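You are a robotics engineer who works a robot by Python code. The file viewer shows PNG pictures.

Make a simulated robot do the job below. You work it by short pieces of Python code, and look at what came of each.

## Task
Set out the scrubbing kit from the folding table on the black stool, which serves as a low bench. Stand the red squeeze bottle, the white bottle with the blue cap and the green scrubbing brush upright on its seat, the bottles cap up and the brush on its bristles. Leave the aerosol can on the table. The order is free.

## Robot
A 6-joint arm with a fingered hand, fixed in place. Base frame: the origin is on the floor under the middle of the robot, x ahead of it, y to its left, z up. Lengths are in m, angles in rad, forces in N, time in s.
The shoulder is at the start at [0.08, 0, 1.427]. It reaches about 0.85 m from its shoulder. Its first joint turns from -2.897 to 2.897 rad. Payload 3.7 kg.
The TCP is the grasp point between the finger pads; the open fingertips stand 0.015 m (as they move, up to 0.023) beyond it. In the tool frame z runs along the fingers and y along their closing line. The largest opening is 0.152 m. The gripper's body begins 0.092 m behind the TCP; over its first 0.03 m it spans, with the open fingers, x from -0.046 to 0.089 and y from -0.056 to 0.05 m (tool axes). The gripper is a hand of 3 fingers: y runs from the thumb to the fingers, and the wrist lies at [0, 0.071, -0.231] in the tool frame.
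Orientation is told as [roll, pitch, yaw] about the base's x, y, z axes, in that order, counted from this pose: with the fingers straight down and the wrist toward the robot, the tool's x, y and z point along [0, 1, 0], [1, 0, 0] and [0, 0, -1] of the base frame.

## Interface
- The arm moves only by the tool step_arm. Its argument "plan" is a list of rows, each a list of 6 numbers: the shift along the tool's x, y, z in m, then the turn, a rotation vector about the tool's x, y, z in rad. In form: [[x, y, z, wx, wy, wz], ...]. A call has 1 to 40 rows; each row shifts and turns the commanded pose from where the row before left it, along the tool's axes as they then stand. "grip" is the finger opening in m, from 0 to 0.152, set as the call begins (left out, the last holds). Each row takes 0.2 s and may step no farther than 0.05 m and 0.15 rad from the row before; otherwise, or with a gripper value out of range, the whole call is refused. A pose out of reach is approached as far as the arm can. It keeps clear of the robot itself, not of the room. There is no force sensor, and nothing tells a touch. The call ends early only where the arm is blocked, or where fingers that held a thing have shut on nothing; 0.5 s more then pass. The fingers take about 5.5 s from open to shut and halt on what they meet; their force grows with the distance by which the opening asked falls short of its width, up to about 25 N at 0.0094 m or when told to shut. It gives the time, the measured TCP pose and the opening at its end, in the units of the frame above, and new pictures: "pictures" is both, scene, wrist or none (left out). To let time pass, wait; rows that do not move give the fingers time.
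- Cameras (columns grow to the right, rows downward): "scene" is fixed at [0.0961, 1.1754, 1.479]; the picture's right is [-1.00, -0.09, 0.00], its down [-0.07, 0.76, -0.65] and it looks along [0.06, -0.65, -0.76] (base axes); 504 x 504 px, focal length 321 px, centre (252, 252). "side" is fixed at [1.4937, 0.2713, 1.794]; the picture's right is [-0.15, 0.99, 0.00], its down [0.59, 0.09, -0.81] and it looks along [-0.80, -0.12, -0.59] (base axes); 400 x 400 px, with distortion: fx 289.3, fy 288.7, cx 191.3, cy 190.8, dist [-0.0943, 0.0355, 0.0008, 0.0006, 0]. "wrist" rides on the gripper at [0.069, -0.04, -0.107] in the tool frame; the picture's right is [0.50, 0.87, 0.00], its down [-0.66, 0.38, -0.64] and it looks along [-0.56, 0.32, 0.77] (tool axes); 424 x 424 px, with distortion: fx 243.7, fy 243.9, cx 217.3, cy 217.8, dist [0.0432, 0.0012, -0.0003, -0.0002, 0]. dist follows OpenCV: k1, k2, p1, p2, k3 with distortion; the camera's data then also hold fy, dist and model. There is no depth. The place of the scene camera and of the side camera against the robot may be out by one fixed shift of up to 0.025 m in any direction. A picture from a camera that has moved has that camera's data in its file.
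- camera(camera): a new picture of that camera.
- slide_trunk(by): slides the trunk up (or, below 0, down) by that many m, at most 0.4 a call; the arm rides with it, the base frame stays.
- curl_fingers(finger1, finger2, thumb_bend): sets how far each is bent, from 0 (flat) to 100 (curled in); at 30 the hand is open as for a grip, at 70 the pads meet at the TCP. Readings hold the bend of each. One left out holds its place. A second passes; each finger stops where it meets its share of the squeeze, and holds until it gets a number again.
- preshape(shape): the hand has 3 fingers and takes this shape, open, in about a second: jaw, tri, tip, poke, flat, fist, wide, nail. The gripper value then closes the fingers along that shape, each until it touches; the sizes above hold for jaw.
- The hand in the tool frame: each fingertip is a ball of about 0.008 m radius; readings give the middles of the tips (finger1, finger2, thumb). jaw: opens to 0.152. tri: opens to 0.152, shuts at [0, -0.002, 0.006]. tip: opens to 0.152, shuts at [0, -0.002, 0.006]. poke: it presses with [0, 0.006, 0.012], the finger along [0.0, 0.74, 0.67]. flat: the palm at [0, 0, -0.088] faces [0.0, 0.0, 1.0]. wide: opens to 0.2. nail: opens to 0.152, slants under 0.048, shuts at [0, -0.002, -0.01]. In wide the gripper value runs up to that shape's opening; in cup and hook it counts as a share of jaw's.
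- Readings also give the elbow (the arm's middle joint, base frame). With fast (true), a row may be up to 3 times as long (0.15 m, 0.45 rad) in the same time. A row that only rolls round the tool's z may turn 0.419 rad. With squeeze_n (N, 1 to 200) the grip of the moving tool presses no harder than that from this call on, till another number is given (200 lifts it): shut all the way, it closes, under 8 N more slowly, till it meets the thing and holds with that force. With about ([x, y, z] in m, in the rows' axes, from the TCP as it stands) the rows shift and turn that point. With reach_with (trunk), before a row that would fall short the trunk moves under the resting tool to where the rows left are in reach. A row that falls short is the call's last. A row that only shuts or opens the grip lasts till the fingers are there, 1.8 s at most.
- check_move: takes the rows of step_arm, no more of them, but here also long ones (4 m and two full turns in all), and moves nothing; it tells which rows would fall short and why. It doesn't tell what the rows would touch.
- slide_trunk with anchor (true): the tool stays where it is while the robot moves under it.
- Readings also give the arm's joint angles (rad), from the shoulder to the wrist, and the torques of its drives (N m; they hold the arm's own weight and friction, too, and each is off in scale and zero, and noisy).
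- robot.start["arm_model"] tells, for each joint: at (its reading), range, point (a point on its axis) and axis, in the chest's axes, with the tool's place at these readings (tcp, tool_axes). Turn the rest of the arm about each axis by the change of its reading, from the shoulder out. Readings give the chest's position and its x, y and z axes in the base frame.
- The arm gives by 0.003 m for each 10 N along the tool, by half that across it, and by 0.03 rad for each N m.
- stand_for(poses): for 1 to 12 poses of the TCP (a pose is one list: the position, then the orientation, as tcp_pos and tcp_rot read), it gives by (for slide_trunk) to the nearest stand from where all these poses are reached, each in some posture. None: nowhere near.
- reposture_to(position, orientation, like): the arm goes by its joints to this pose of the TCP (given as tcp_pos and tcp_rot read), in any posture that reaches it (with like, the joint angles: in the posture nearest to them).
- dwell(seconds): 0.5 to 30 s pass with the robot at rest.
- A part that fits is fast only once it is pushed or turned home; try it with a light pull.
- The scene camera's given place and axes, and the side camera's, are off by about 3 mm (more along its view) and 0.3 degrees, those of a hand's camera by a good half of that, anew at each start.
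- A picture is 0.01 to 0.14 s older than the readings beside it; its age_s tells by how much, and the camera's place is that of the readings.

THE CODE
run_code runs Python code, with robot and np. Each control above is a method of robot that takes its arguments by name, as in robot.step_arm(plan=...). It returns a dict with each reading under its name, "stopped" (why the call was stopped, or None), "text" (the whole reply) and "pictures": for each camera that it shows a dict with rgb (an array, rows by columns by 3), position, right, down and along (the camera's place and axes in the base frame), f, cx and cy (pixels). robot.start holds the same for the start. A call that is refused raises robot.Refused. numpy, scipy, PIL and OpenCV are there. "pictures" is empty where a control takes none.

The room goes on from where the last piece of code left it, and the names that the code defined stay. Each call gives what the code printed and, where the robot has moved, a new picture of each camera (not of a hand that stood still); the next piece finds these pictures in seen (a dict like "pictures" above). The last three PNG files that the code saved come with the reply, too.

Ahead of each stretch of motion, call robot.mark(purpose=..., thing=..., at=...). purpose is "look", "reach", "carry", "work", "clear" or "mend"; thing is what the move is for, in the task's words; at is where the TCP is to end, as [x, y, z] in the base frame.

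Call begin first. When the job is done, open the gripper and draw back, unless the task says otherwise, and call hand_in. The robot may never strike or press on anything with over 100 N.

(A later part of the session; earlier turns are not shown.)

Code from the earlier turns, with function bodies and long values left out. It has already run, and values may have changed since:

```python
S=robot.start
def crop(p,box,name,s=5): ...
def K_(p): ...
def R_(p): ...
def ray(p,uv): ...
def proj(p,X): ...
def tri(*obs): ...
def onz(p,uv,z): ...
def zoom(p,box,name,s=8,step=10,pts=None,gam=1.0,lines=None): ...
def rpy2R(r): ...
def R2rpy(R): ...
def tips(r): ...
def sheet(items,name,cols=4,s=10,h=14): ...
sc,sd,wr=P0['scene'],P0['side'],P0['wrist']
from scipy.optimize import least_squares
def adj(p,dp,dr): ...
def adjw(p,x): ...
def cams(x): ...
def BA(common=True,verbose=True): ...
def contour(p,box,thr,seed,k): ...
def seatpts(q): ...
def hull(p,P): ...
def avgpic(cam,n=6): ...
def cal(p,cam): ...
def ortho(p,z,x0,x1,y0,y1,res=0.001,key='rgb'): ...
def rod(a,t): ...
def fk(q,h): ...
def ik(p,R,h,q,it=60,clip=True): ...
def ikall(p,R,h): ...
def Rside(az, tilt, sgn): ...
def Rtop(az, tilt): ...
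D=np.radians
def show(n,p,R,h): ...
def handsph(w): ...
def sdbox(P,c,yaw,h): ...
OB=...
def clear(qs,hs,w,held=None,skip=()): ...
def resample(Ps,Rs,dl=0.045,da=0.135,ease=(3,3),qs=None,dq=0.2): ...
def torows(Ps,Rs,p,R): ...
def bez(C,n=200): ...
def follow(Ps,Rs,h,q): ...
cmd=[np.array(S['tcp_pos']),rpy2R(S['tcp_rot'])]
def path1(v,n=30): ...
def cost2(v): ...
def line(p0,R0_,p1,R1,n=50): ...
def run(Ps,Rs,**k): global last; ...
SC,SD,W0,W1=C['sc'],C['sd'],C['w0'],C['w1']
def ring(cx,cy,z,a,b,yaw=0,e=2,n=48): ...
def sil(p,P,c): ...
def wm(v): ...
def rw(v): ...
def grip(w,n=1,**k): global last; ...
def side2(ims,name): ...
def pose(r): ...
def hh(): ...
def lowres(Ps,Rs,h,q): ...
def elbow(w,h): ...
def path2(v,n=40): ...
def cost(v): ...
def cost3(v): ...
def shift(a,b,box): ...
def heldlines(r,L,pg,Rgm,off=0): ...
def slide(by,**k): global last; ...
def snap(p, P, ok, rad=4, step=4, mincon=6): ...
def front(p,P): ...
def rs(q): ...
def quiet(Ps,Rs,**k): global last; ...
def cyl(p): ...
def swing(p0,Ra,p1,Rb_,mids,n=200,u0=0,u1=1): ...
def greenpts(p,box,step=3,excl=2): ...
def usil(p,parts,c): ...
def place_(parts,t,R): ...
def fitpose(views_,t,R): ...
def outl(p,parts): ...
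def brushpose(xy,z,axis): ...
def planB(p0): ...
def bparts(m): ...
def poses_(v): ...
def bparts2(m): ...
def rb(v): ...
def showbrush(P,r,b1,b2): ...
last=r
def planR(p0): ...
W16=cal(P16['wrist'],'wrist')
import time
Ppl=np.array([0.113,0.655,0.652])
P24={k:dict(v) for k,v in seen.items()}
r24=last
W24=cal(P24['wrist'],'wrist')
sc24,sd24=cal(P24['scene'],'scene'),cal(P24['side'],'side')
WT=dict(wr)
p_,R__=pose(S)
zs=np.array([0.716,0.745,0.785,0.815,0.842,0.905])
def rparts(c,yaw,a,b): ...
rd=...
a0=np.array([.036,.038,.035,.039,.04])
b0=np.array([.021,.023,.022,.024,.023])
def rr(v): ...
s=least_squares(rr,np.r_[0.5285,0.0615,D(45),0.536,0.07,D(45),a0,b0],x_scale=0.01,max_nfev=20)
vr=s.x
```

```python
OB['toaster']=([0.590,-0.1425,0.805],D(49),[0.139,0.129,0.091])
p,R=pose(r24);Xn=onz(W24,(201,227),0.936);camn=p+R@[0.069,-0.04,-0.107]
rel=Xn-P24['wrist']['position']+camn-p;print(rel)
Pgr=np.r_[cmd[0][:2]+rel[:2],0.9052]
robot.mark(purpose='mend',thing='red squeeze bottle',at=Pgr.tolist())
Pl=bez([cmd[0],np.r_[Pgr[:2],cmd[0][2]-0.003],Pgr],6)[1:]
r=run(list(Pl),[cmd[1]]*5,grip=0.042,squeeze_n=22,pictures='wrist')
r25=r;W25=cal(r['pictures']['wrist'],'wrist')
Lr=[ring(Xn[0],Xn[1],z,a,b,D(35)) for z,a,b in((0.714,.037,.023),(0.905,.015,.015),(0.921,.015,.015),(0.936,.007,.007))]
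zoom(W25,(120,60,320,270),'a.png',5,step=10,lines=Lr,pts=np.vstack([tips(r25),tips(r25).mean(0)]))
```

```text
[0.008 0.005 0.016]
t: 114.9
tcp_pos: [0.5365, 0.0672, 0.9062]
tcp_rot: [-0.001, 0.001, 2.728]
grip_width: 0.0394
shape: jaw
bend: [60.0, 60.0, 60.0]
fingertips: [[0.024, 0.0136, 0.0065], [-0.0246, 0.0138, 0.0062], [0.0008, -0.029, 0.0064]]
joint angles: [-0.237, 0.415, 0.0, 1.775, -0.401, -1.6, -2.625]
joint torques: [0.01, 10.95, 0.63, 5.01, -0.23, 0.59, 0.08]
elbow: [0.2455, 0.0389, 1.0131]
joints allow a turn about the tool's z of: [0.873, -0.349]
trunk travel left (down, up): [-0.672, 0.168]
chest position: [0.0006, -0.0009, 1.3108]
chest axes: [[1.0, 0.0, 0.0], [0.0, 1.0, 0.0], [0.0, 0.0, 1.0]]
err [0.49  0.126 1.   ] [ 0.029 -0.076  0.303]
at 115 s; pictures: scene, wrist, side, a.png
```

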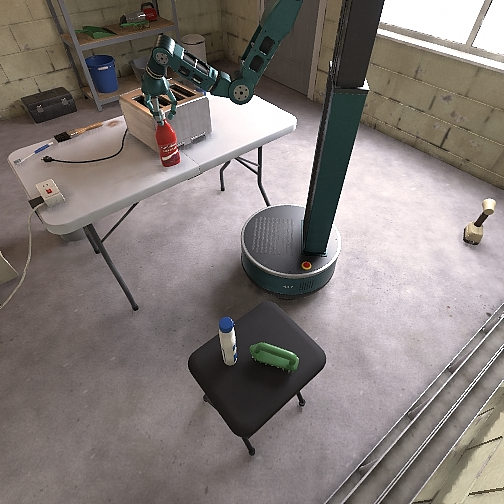

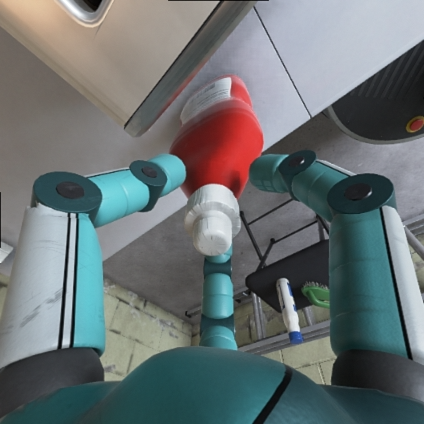

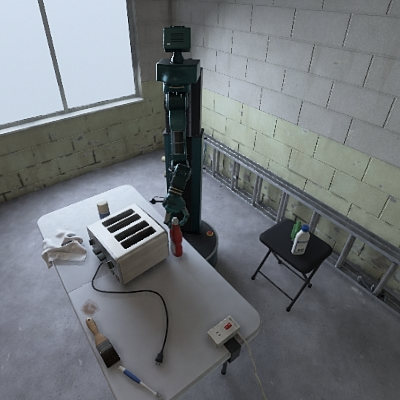

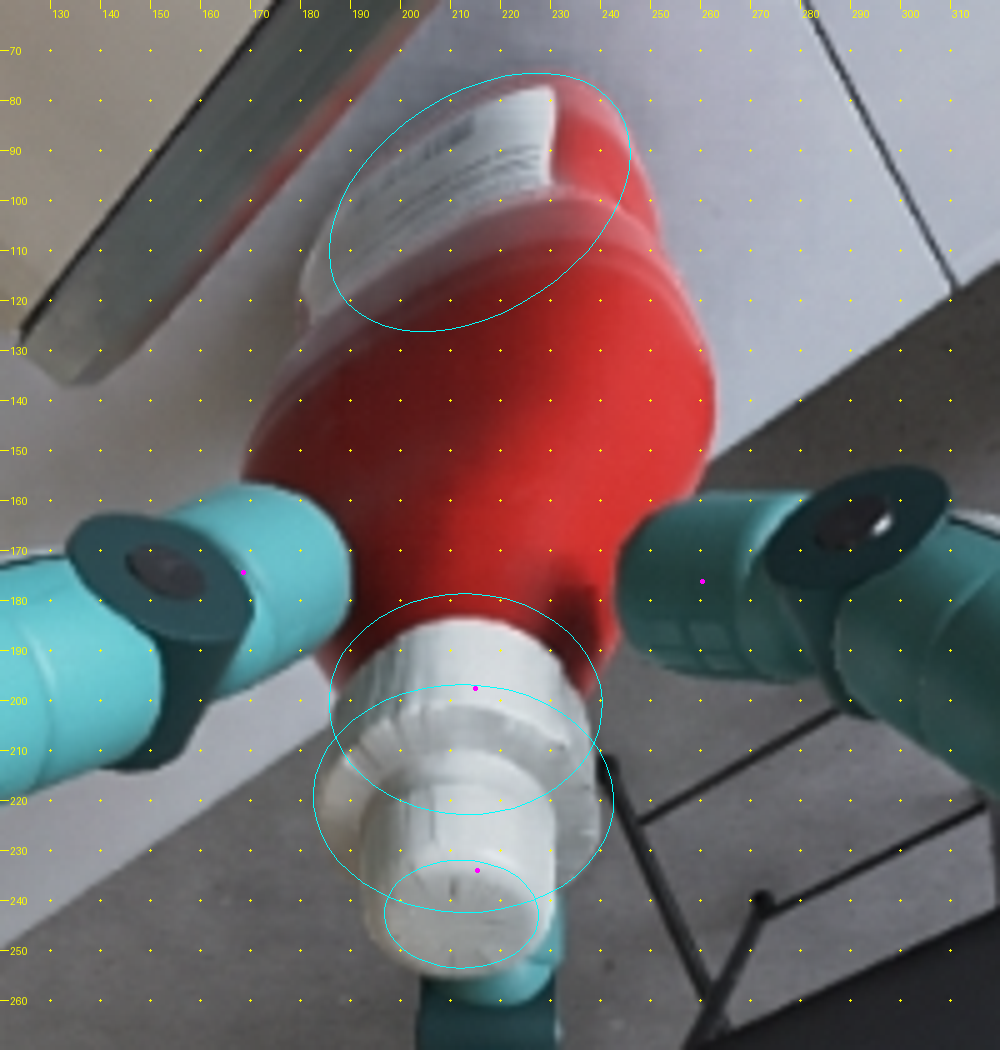

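```python
r=robot.curl_fingers(finger1=67,finger2=67,thumb_bend=67);last=r;print(r['text'])
W26=cal(robot.camera(camera='wrist')['pictures']['wrist'],'wrist');r26=r
zoom(W26,(120,60,320,270),'a.png',5,step=10,lines=Lr,pts=tips(r26))
```

```text
t: 115.9
tcp_pos: [0.5366, 0.0674, 0.9065]
tcp_rot: [-0.001, 0.001, 2.728]
grip_width: 0.0184
shape: fingers
bend: [64.0, 62.0, 66.0]
fingertips: [[0.0164, 0.0087, 0.0078], [-0.0199, 0.0106, 0.0082], [-0.0003, -0.0197, 0.0084]]
joint angles: [-0.237, 0.415, 0.0, 1.777, -0.401, -1.602, -2.625]
joint torques: [0.31, 10.85, 0.91, 4.09, -0.31, 0.39, 0.04]
elbow: [0.2455, 0.0389, 1.0131]
trunk travel left (down, up): [-0.672, 0.168]
chest position: [0.0006, -0.0008, 1.3108]
chest axes: [[1.0, 0.0, 0.0], [0.0, 1.0, -0.0001], [0.0, 0.0001, 1.0]]
at 116 s; pictures: scene, wrist, side, a.png
```

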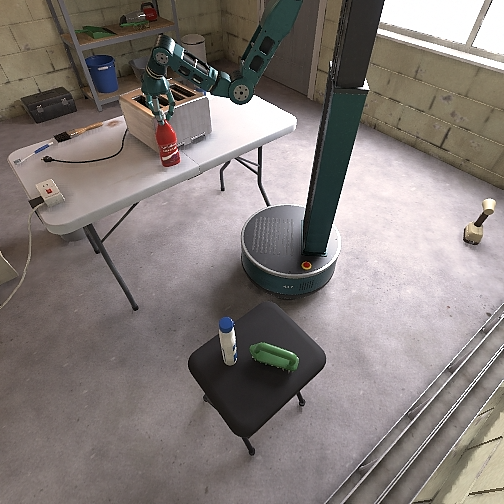

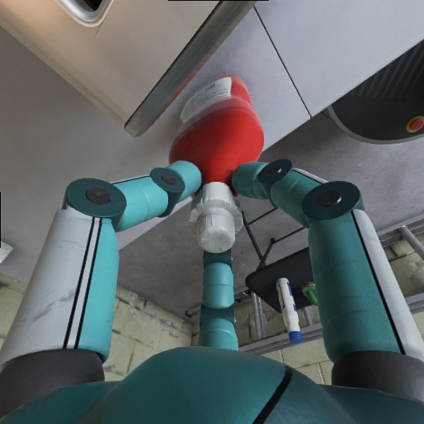

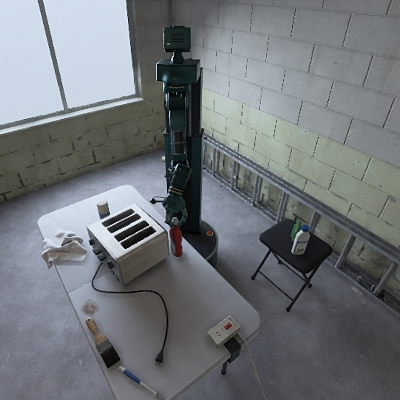

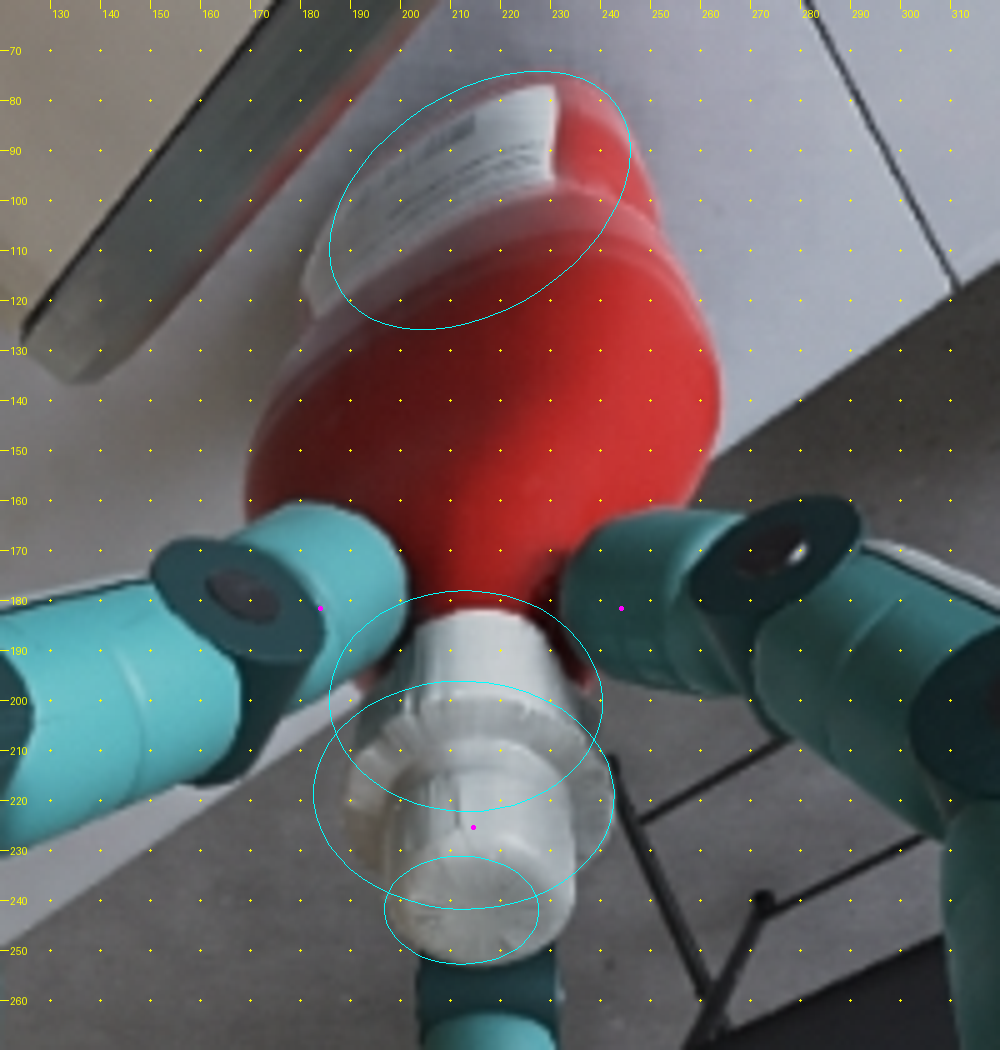

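```python
r=robot.curl_fingers(finger1=71,finger2=72,thumb_bend=71);last=r;print(r['text'])
W27=cal(robot.camera(camera='wrist')['pictures']['wrist'],'wrist');r27=r
zoom(W27,(120,60,320,270),'a.png',5,step=10,lines=Lr,pts=tips(r27))
```

```text
t: 116.9
tcp_pos: [0.5363, 0.0666, 0.9076]
tcp_rot: [-0.001, 0.001, 2.728]
grip_width: 0.0148
shape: fingers
bend: [65.0, 62.0, 68.0]
fingertips: [[0.0143, 0.0078, 0.0087], [-0.0188, 0.0103, 0.0092], [-0.0002, -0.0181, 0.008]]
joint angles: [-0.237, 0.417, 0.0, 1.777, -0.401, -1.604, -2.625]
joint torques: [0.22, 10.38, 0.51, 3.88, -0.22, 0.23, 0.05]
elbow: [0.2455, 0.0389, 1.0131]
trunk travel left (down, up): [-0.672, 0.168]
chest position: [0.0003, -0.0008, 1.3108]
chest axes: [[1.0, 0.0, 0.0003], [0.0, 1.0, -0.0001], [-0.0003, 0.0001, 1.0]]
at 117 s; pictures: scene, wrist, side, a.png
```

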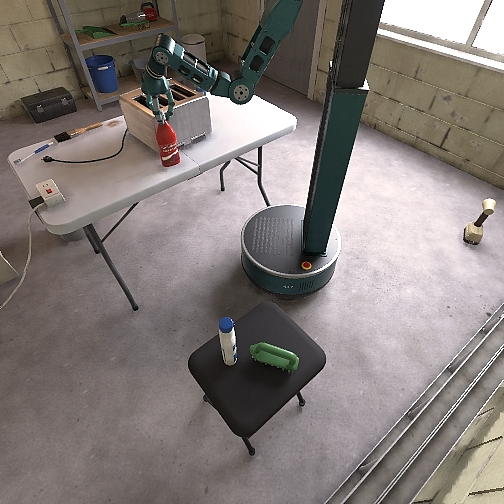

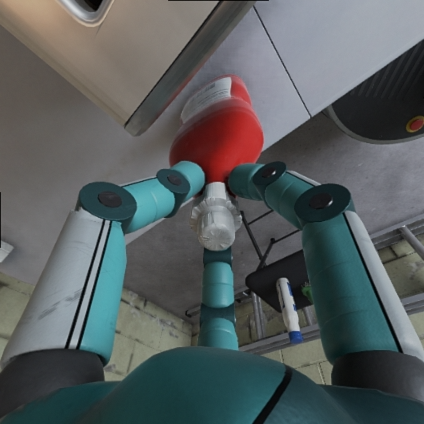

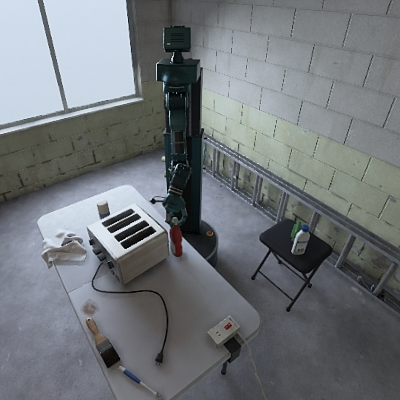

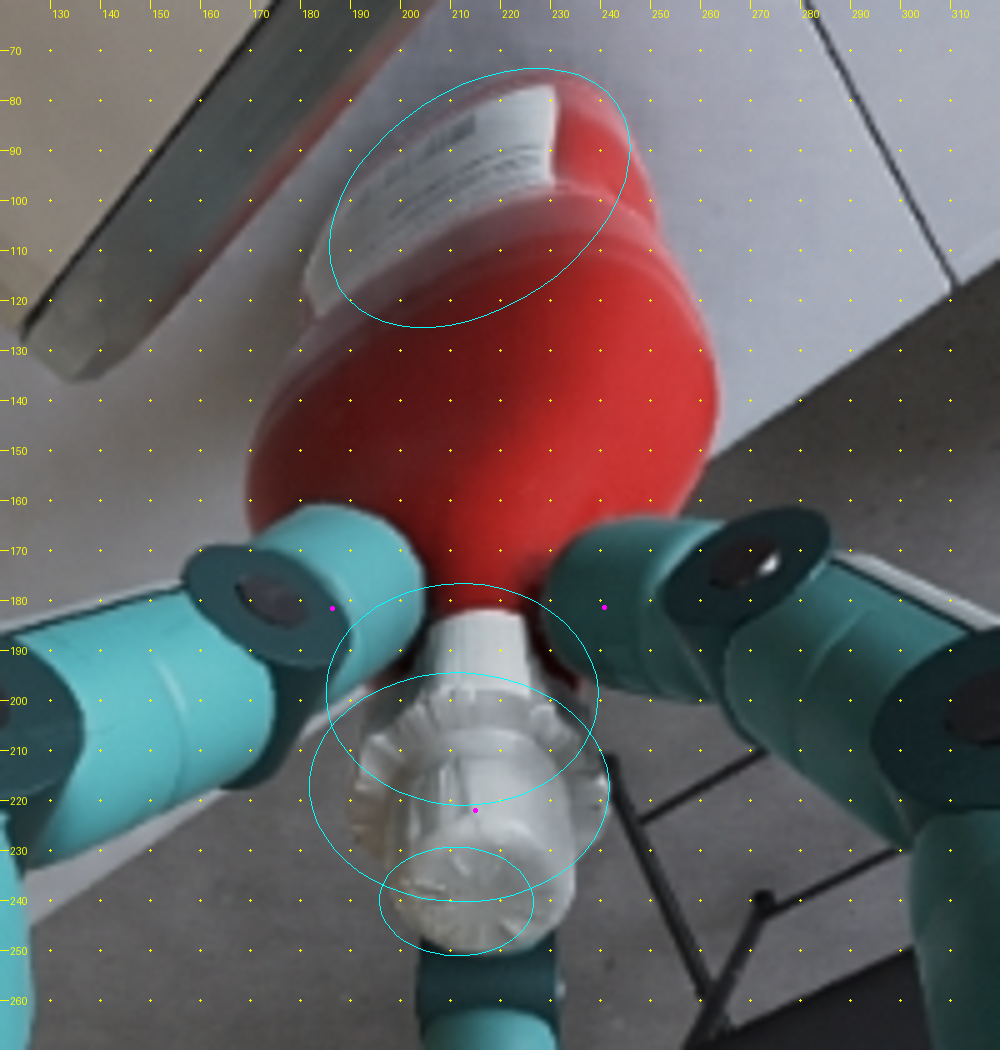

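```python
ref=seen['wrist']
robot.mark(purpose='carry',thing='red squeeze bottle',at=Ppl.tolist())
r=run([cmd[0]+[0,0,d] for d in(0.003,0.007,0.012,0.015)],[cmd[1]]*4,pictures='wrist')
Wa=r['pictures']['wrist'];r28=r
Sa=robot.camera(camera='scene')['pictures']['scene']
Wb=robot.camera(camera='wrist')['pictures']['wrist']
for w in(Wa,Wb):print(shift(ref,w,(200,222,235,252)),shift(ref,w,(205,76,245,112)))
side2([zoom(w,(150,55,290,265),None,4,step=10) for w in(ref,Wa,Wb)],'a.png')
side2([zoom(w,(145,95,200,175),None,10,step=5) for w in(P24['scene'],Sa)],'b.png')
```

```text
t: 118.3
tcp_pos: [0.5374, 0.0671, 0.9194]
tcp_rot: [0.0, -0.001, 2.728]
grip_width: 0.0117
shape: fingers
bend: [66.0, 61.0, 68.0]
fingertips: [[0.0124, 0.0064, 0.0083], [-0.0194, 0.011, 0.0096], [0.0003, -0.0159, 0.0095]]
joint angles: [-0.239, 0.44, 0.0, 1.792, -0.403, -1.641, -2.641]
joint torques: [0.09, 13.49, 0.62, 6.17, -0.47, 0.78, 0.07]
elbow: [0.2525, 0.0421, 1.019]
joints allow a turn about the tool's z of: [0.873, -0.349]
trunk travel left (down, up): [-0.672, 0.168]
chest position: [0.0019, 0.0006, 1.3117]
chest axes: [[1.0, 0.0, -0.0007], [0.0, 1.0, -0.0002], [0.0007, 0.0002, 1.0]]
err [ 1.39   0.026 -0.8  ] [0.023 0.052 0.303]
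(-1, -7, 0.8) (-3, 2, 0.97)
(-2, -2, 0.68) (-1, -3, 0.96)
at 120 s; pictures: scene, wrist, side, a.png, b.png
```

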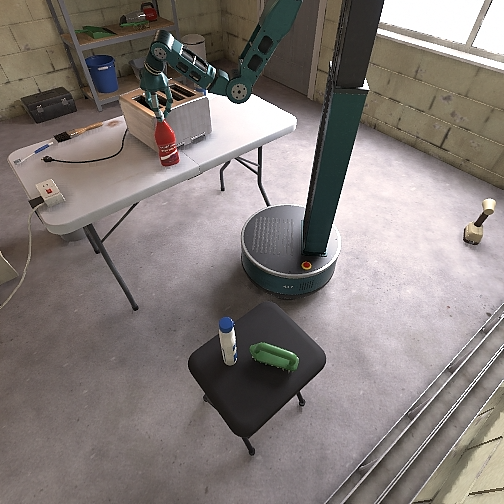

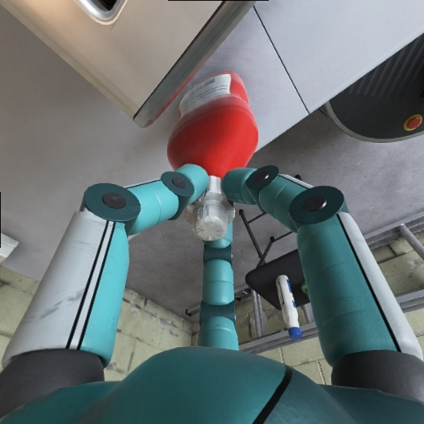

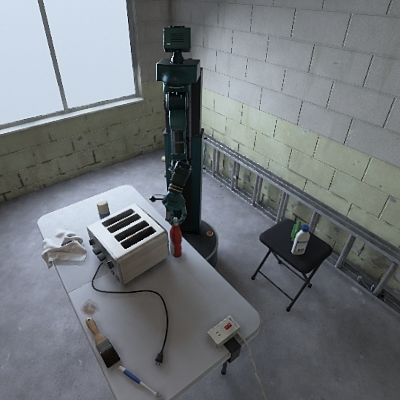

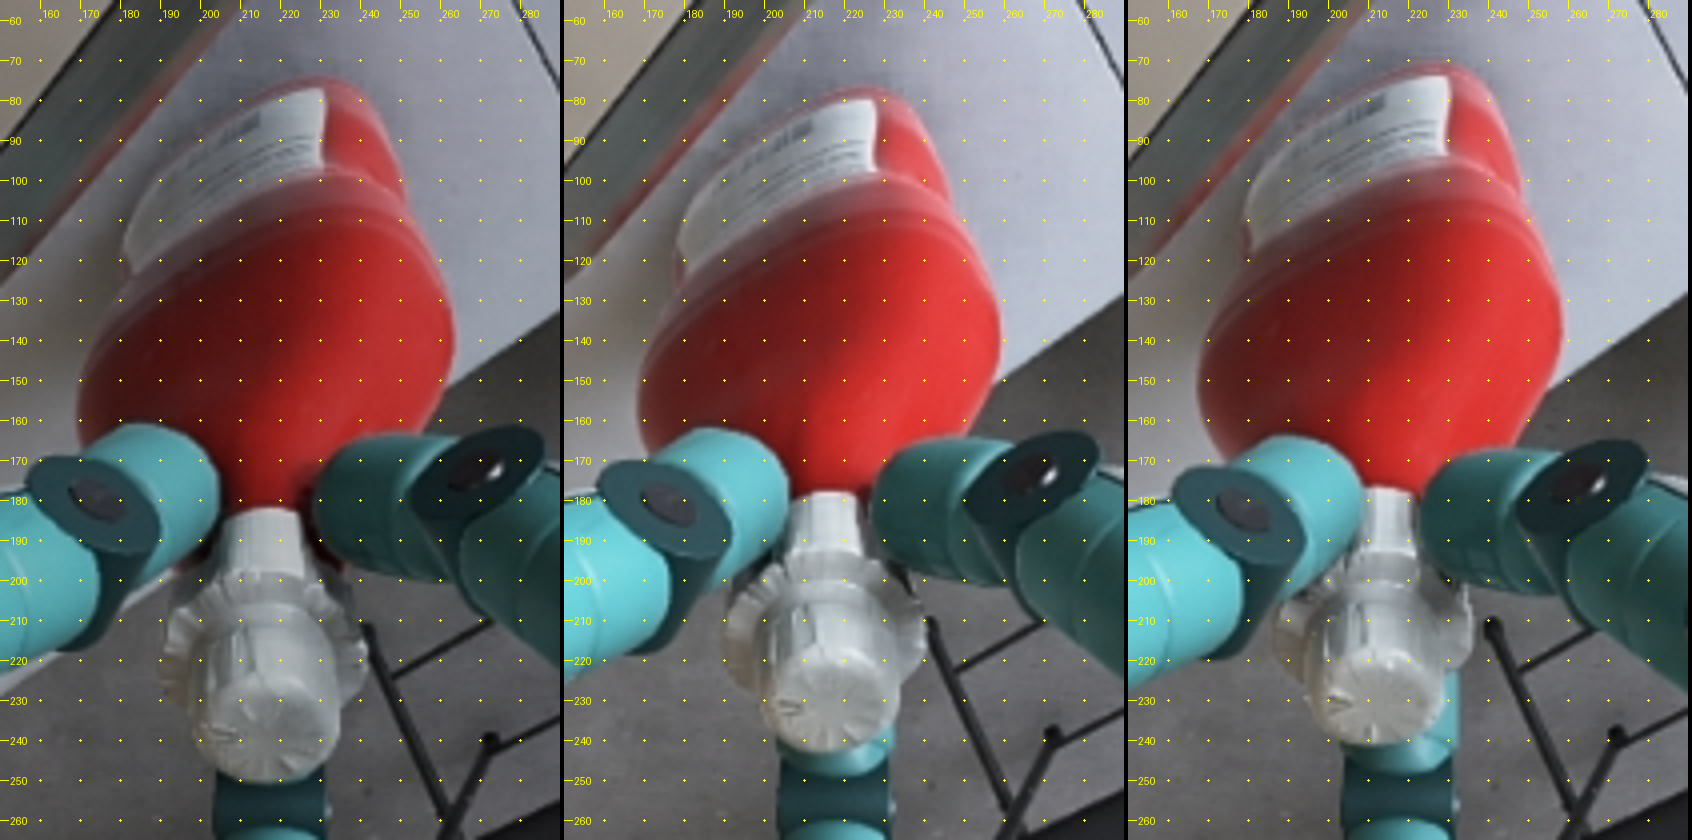

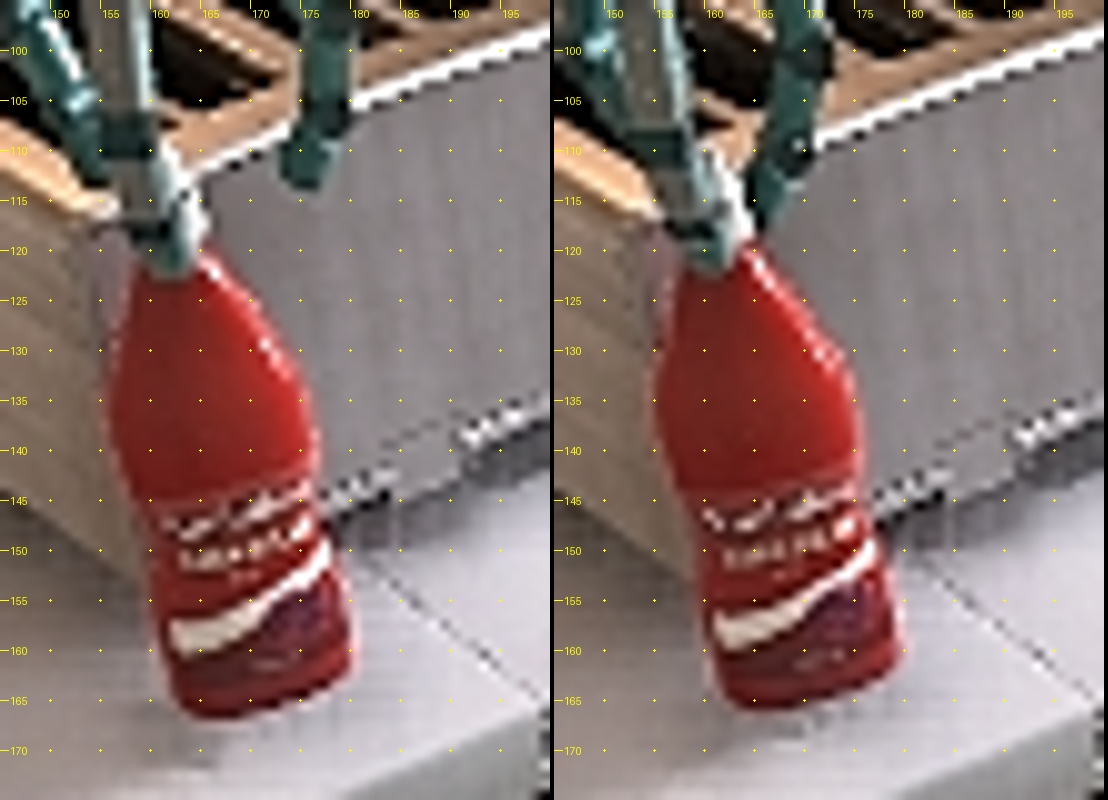

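```python
Wc=seen['wrist']
time.sleep(1.0)
Wd=robot.camera(camera='wrist')['pictures']['wrist']
time.sleep(1.0)
We=robot.camera(camera='wrist')['pictures']['wrist']
def edge(w):
    a=w['rgb'].astype(float);col=a[160:200,210:219,2].mean(1);m=(col[:5].mean()+col.max())/2;i=np.argmax(col>m);e1=160+i-1+(m-col[i-1])/(col[i]-col[i-1])
    col=a[215:255,208:217,0].mean(1)[::-1];m=(col[:3].mean()+np.median(col[-20:]))/2;i=np.argmax(col>m);return round(e1,1),round(254-(i-1+(m-col[i-1])/(col[i]-col[i-1])),1)
print([edge(w) for w in(ref,Wa,Wb,Wc,Wd,We)])
side2([zoom(w,(160,55,275,265),None,4,step=10) for w in(Wb,Wc,Wd,We)],'a.png')
```

```text
[(np.float64(181.7), np.float64(249.4)), (np.float64(177.6), np.float64(242.4)), (np.float64(176.5), np.float64(240.6)), (np.float64(175.7), np.float64(240.0)), (np.float64(175.7), np.float64(240.0)), (np.float64(175.7), np.float64(240.0))]
at 120 s; pictures: a.png
```

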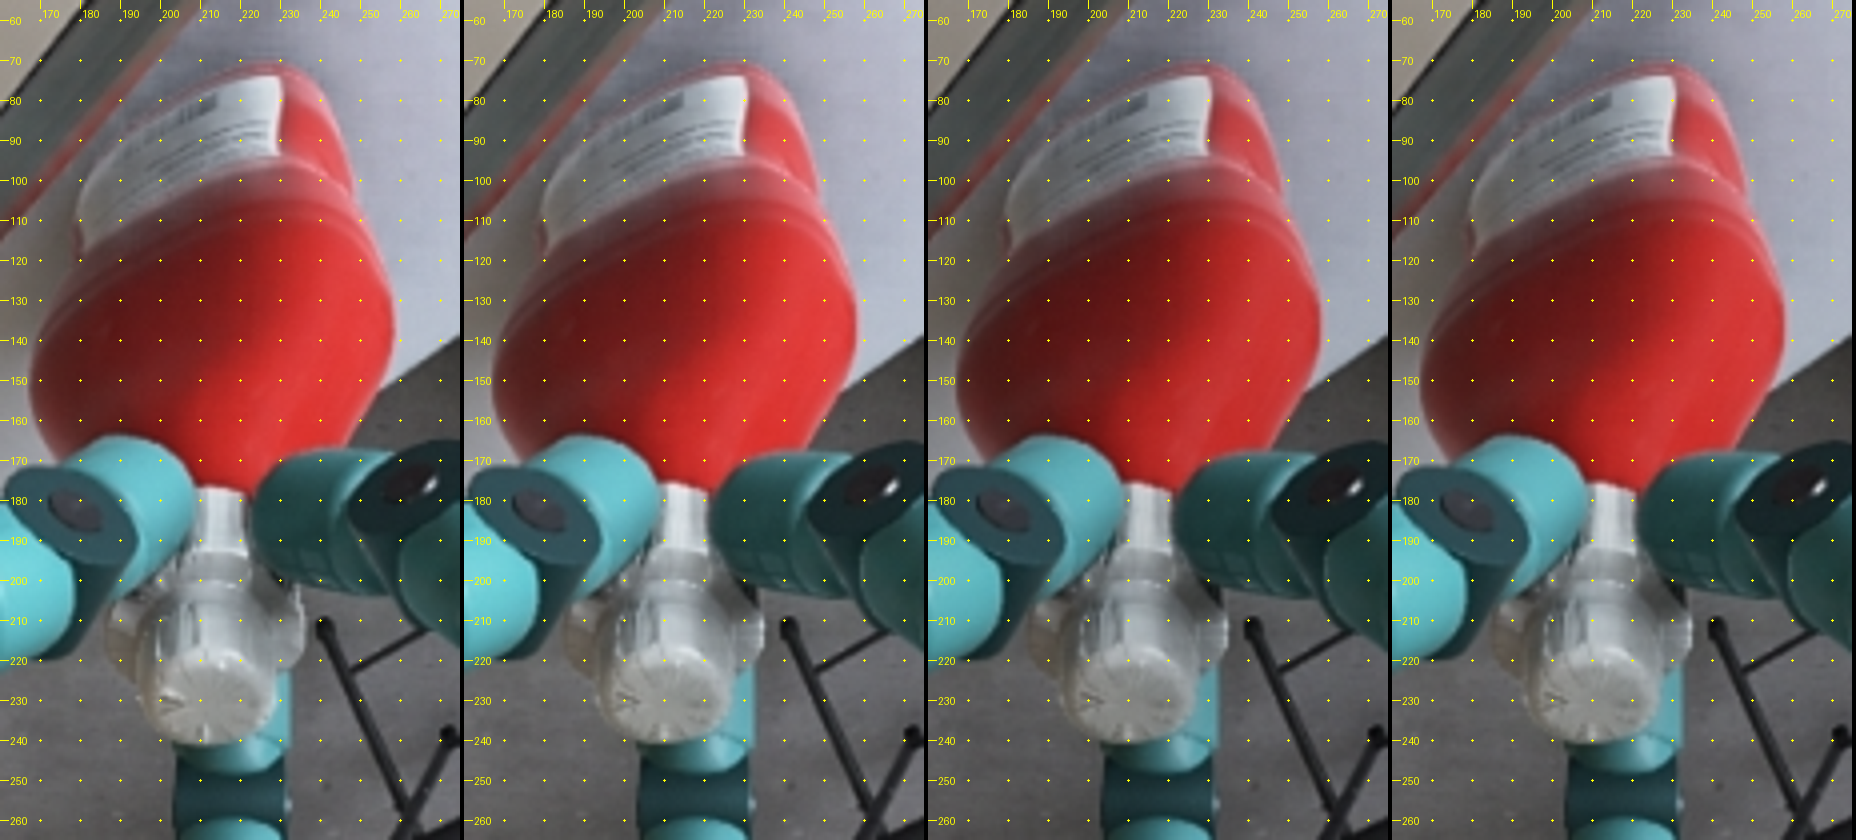

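```python
r=run([cmd[0]+[-0.3*d,0.3*d,d] for d in(0.003,0.006)],[cmd[1]]*2,pictures='wrist');Wf=r['pictures']['wrist']
r=robot.dwell(seconds=2);last=r;print(r['text'])
Wg=robot.camera(camera='wrist')['pictures']['wrist']
print([edge(w) for w in(We,Wf,Wg)])
side2([zoom(w,(160,55,275,265),None,4,step=10) for w in(We,Wf,Wg)],'a.png')
```

```text
t: 120.6
tcp_pos: [0.5364, 0.0681, 0.9243]
tcp_rot: [0.0, 0.001, 2.728]
grip_width: 0.0086
shape: fingers
bend: [68.0, 61.0, 69.0]
fingertips: [[0.0101, 0.0063, 0.0068], [-0.0194, 0.011, 0.0096], [0.0007, -0.0151, 0.0095]]
joint angles: [-0.241, 0.443, 0.0, 1.812, -0.405, -1.662, -2.648]
joint torques: [0.09, 14.06, 0.49, 5.96, -0.41, 0.81, 0.07]
elbow: [0.2526, 0.0435, 1.0197]
joints allow a turn about the tool's z of: [0.873, -0.349]
trunk travel left (down, up): [-0.672, 0.168]
chest position: [0.0018, 0.0006, 1.3117]
chest axes: [[1.0, 0.0, -0.0007], [0.0, 1.0, -0.0002], [0.0007, 0.0002, 1.0]]
err [ 2.19  -0.774 -1.9  ] [-0.023 -0.052  0.303]
t: 123.2
tcp_pos: [0.5364, 0.0682, 0.9241]
tcp_rot: [0.0, -0.001, 2.728]
grip_width: 0.0077
shape: fingers
bend: [69.0, 61.0, 69.0]
fingertips: [[0.0087, 0.0047, 0.007], [-0.0182, 0.0116, 0.0109], [0.0007, -0.0151, 0.0095]]
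joint angles: [-0.241, 0.443, 0.0, 1.81, -0.405, -1.662, -2.648]
joint torques: [-0.12, 13.95, 0.57, 5.97, -0.43, 0.9, 0.12]
elbow: [0.2526, 0.0435, 1.0197]
trunk travel left (down, up): [-0.672, 0.168]
chest position: [0.0018, 0.0006, 1.3117]
chest axes: [[1.0, 0.0, -0.0007], [0.0, 1.0, -0.0002], [0.0007, 0.0002, 1.0]]
[(np.float64(175.7), np.float64(240.0)), (np.float64(175.9), np.float64(238.4)), (np.float64(174.7), np.float64(234.6))]
at 124 s; pictures: scene, wrist, side, a.png
```

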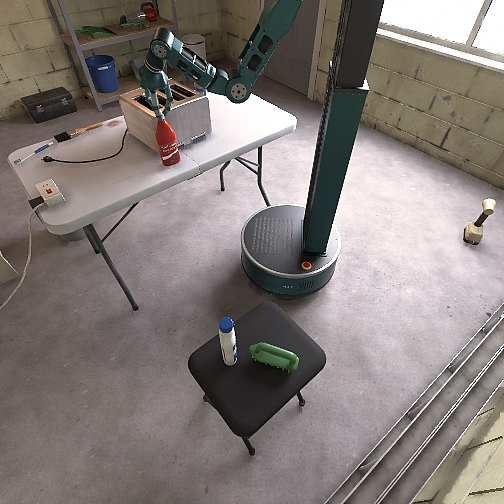

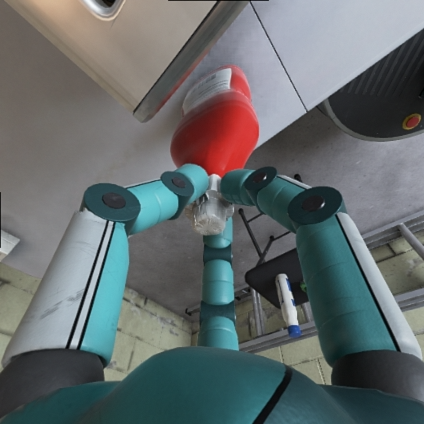

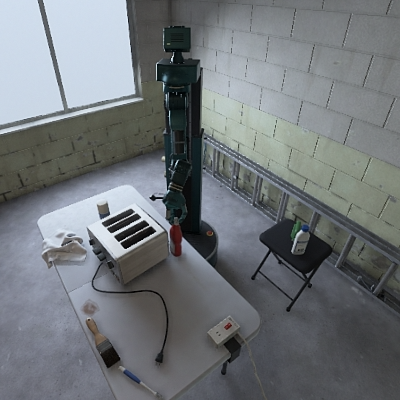

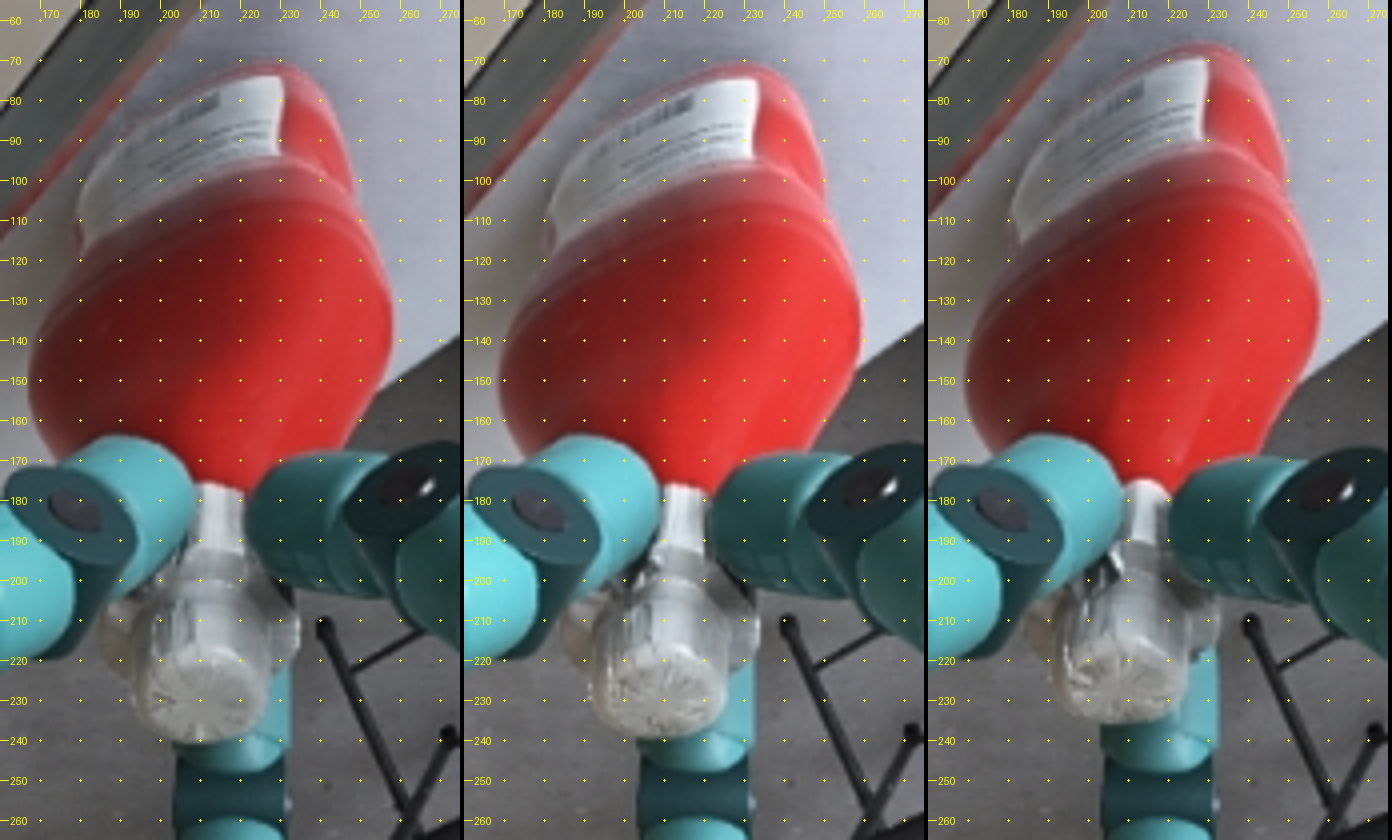

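```python
Pm=np.array([0.655,0.19,0.9235]);p0=cmd[0].copy()
robot.mark(purpose='mend',thing='red squeeze bottle',at=Pm.tolist())
Pl=bez([p0,p0+[-0.006,0.01,0.022],(p0+Pm)/2+[-0.012,0.01,0.022],Pm+[-0.004,-0.002,0.02],Pm],100)
P2,R2=resample(list(Pl),[cmd[1]]*100,dl=0.03,ease=(4,5))
r=run(P2,R2)
```

```text
t: 127.5
tcp_pos: [0.6545, 0.1899, 0.9242]
tcp_rot: [-0.001, 0.001, 2.728]
grip_width: 0.0071
shape: fingers
bend: [68.0, 61.0, 69.0]
fingertips: [[0.0101, 0.0053, 0.0076], [-0.0182, 0.0116, 0.0109], [0.0, -0.0148, 0.0078]]
joint angles: [-0.405, 0.916, 0.0, 0.876, -0.508, -1.307, -2.313]
joint torques: [-0.32, 15.91, 0.55, 4.93, -0.18, 0.32, 0.1]
elbow: [0.3467, 0.1149, 1.1313]
joints allow a turn about the tool's z of: [0.524, -0.524]
trunk travel left (down, up): [-0.672, 0.168]
chest position: [0.0007, 0.0002, 1.3115]
chest axes: [[1.0, -0.0001, -0.0001], [0.0001, 1.0, 0.0], [0.0001, 0.0, 1.0]]
err [-0.5 -0.1  0.7] [ 0.029 -0.076  0.303]
at 128 s; pictures: scene, wrist, side
```

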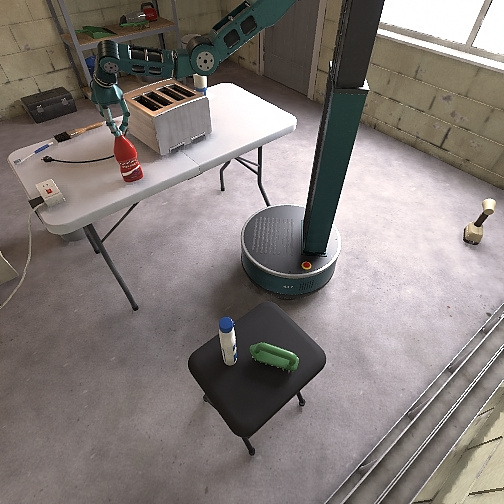

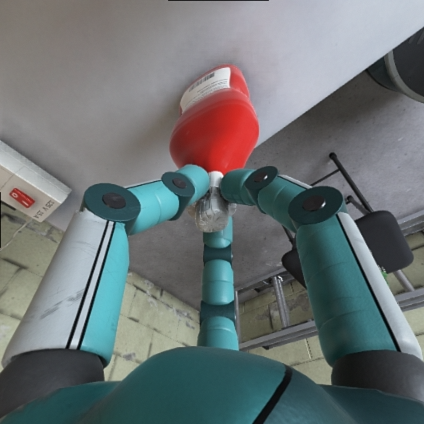

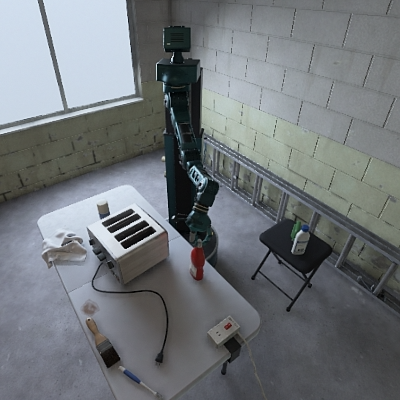

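```python
robot.mark(purpose='mend',thing='red squeeze bottle',at=cmd[0].tolist())
r=grip(0.08,1)
```

```text
t: 130.2
tcp_pos: [0.654, 0.19, 0.9238]
tcp_rot: [-0.001, 0.001, 2.728]
grip_width: 0.0799
shape: jaw
bend: [49.0, 49.0, 49.0]
fingertips: [[0.0413, 0.0243, 0.0062], [-0.0411, 0.024, 0.0064], [-0.0003, -0.049, 0.0062]]
joint angles: [-0.405, 0.916, 0.0, 0.876, -0.508, -1.309, -2.313]
joint torques: [0.07, 16.68, 0.64, 4.9, -0.39, 0.41, 0.09]
elbow: [0.3467, 0.1149, 1.1313]
joints allow a turn about the tool's z of: [0.524, -0.524]
trunk travel left (down, up): [-0.672, 0.168]
chest position: [0.0006, 0.0003, 1.3115]
chest axes: [[1.0, 0.0, 0.0], [0.0, 1.0, -0.0001], [0.0, 0.0001, 1.0]]
at 131 s; pictures: scene, wrist, side
```

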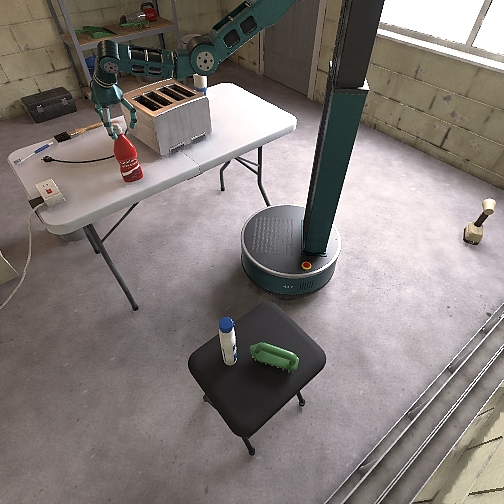

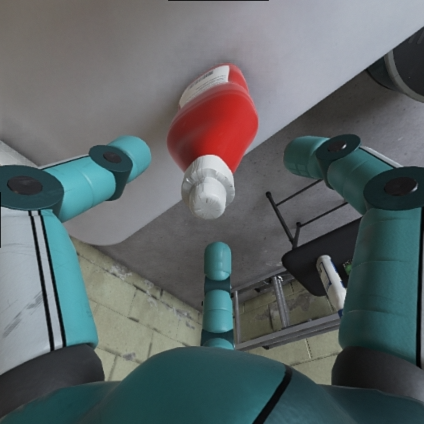

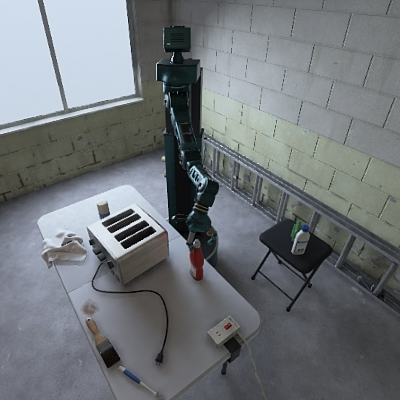

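```python
P30={c:robot.camera(camera=c)['pictures'][c] for c in('scene','side','wrist')}; r30=last
W30,sc30,sd30=cal(P30['wrist'],'wrist'),cal(P30['scene'],'scene'),cal(P30['side'],'side')
zoom(W30,(150,50,275,230),'a.png',6,step=10,gam=.9)
side2([zoom(sc30,(100,115,155,190),None,11,step=5),zoom(sd30,(178,230,218,287),None,14,step=5,gam=.7)],'c.png')
```

```text
at 131 s; pictures: a.png, c.png
```

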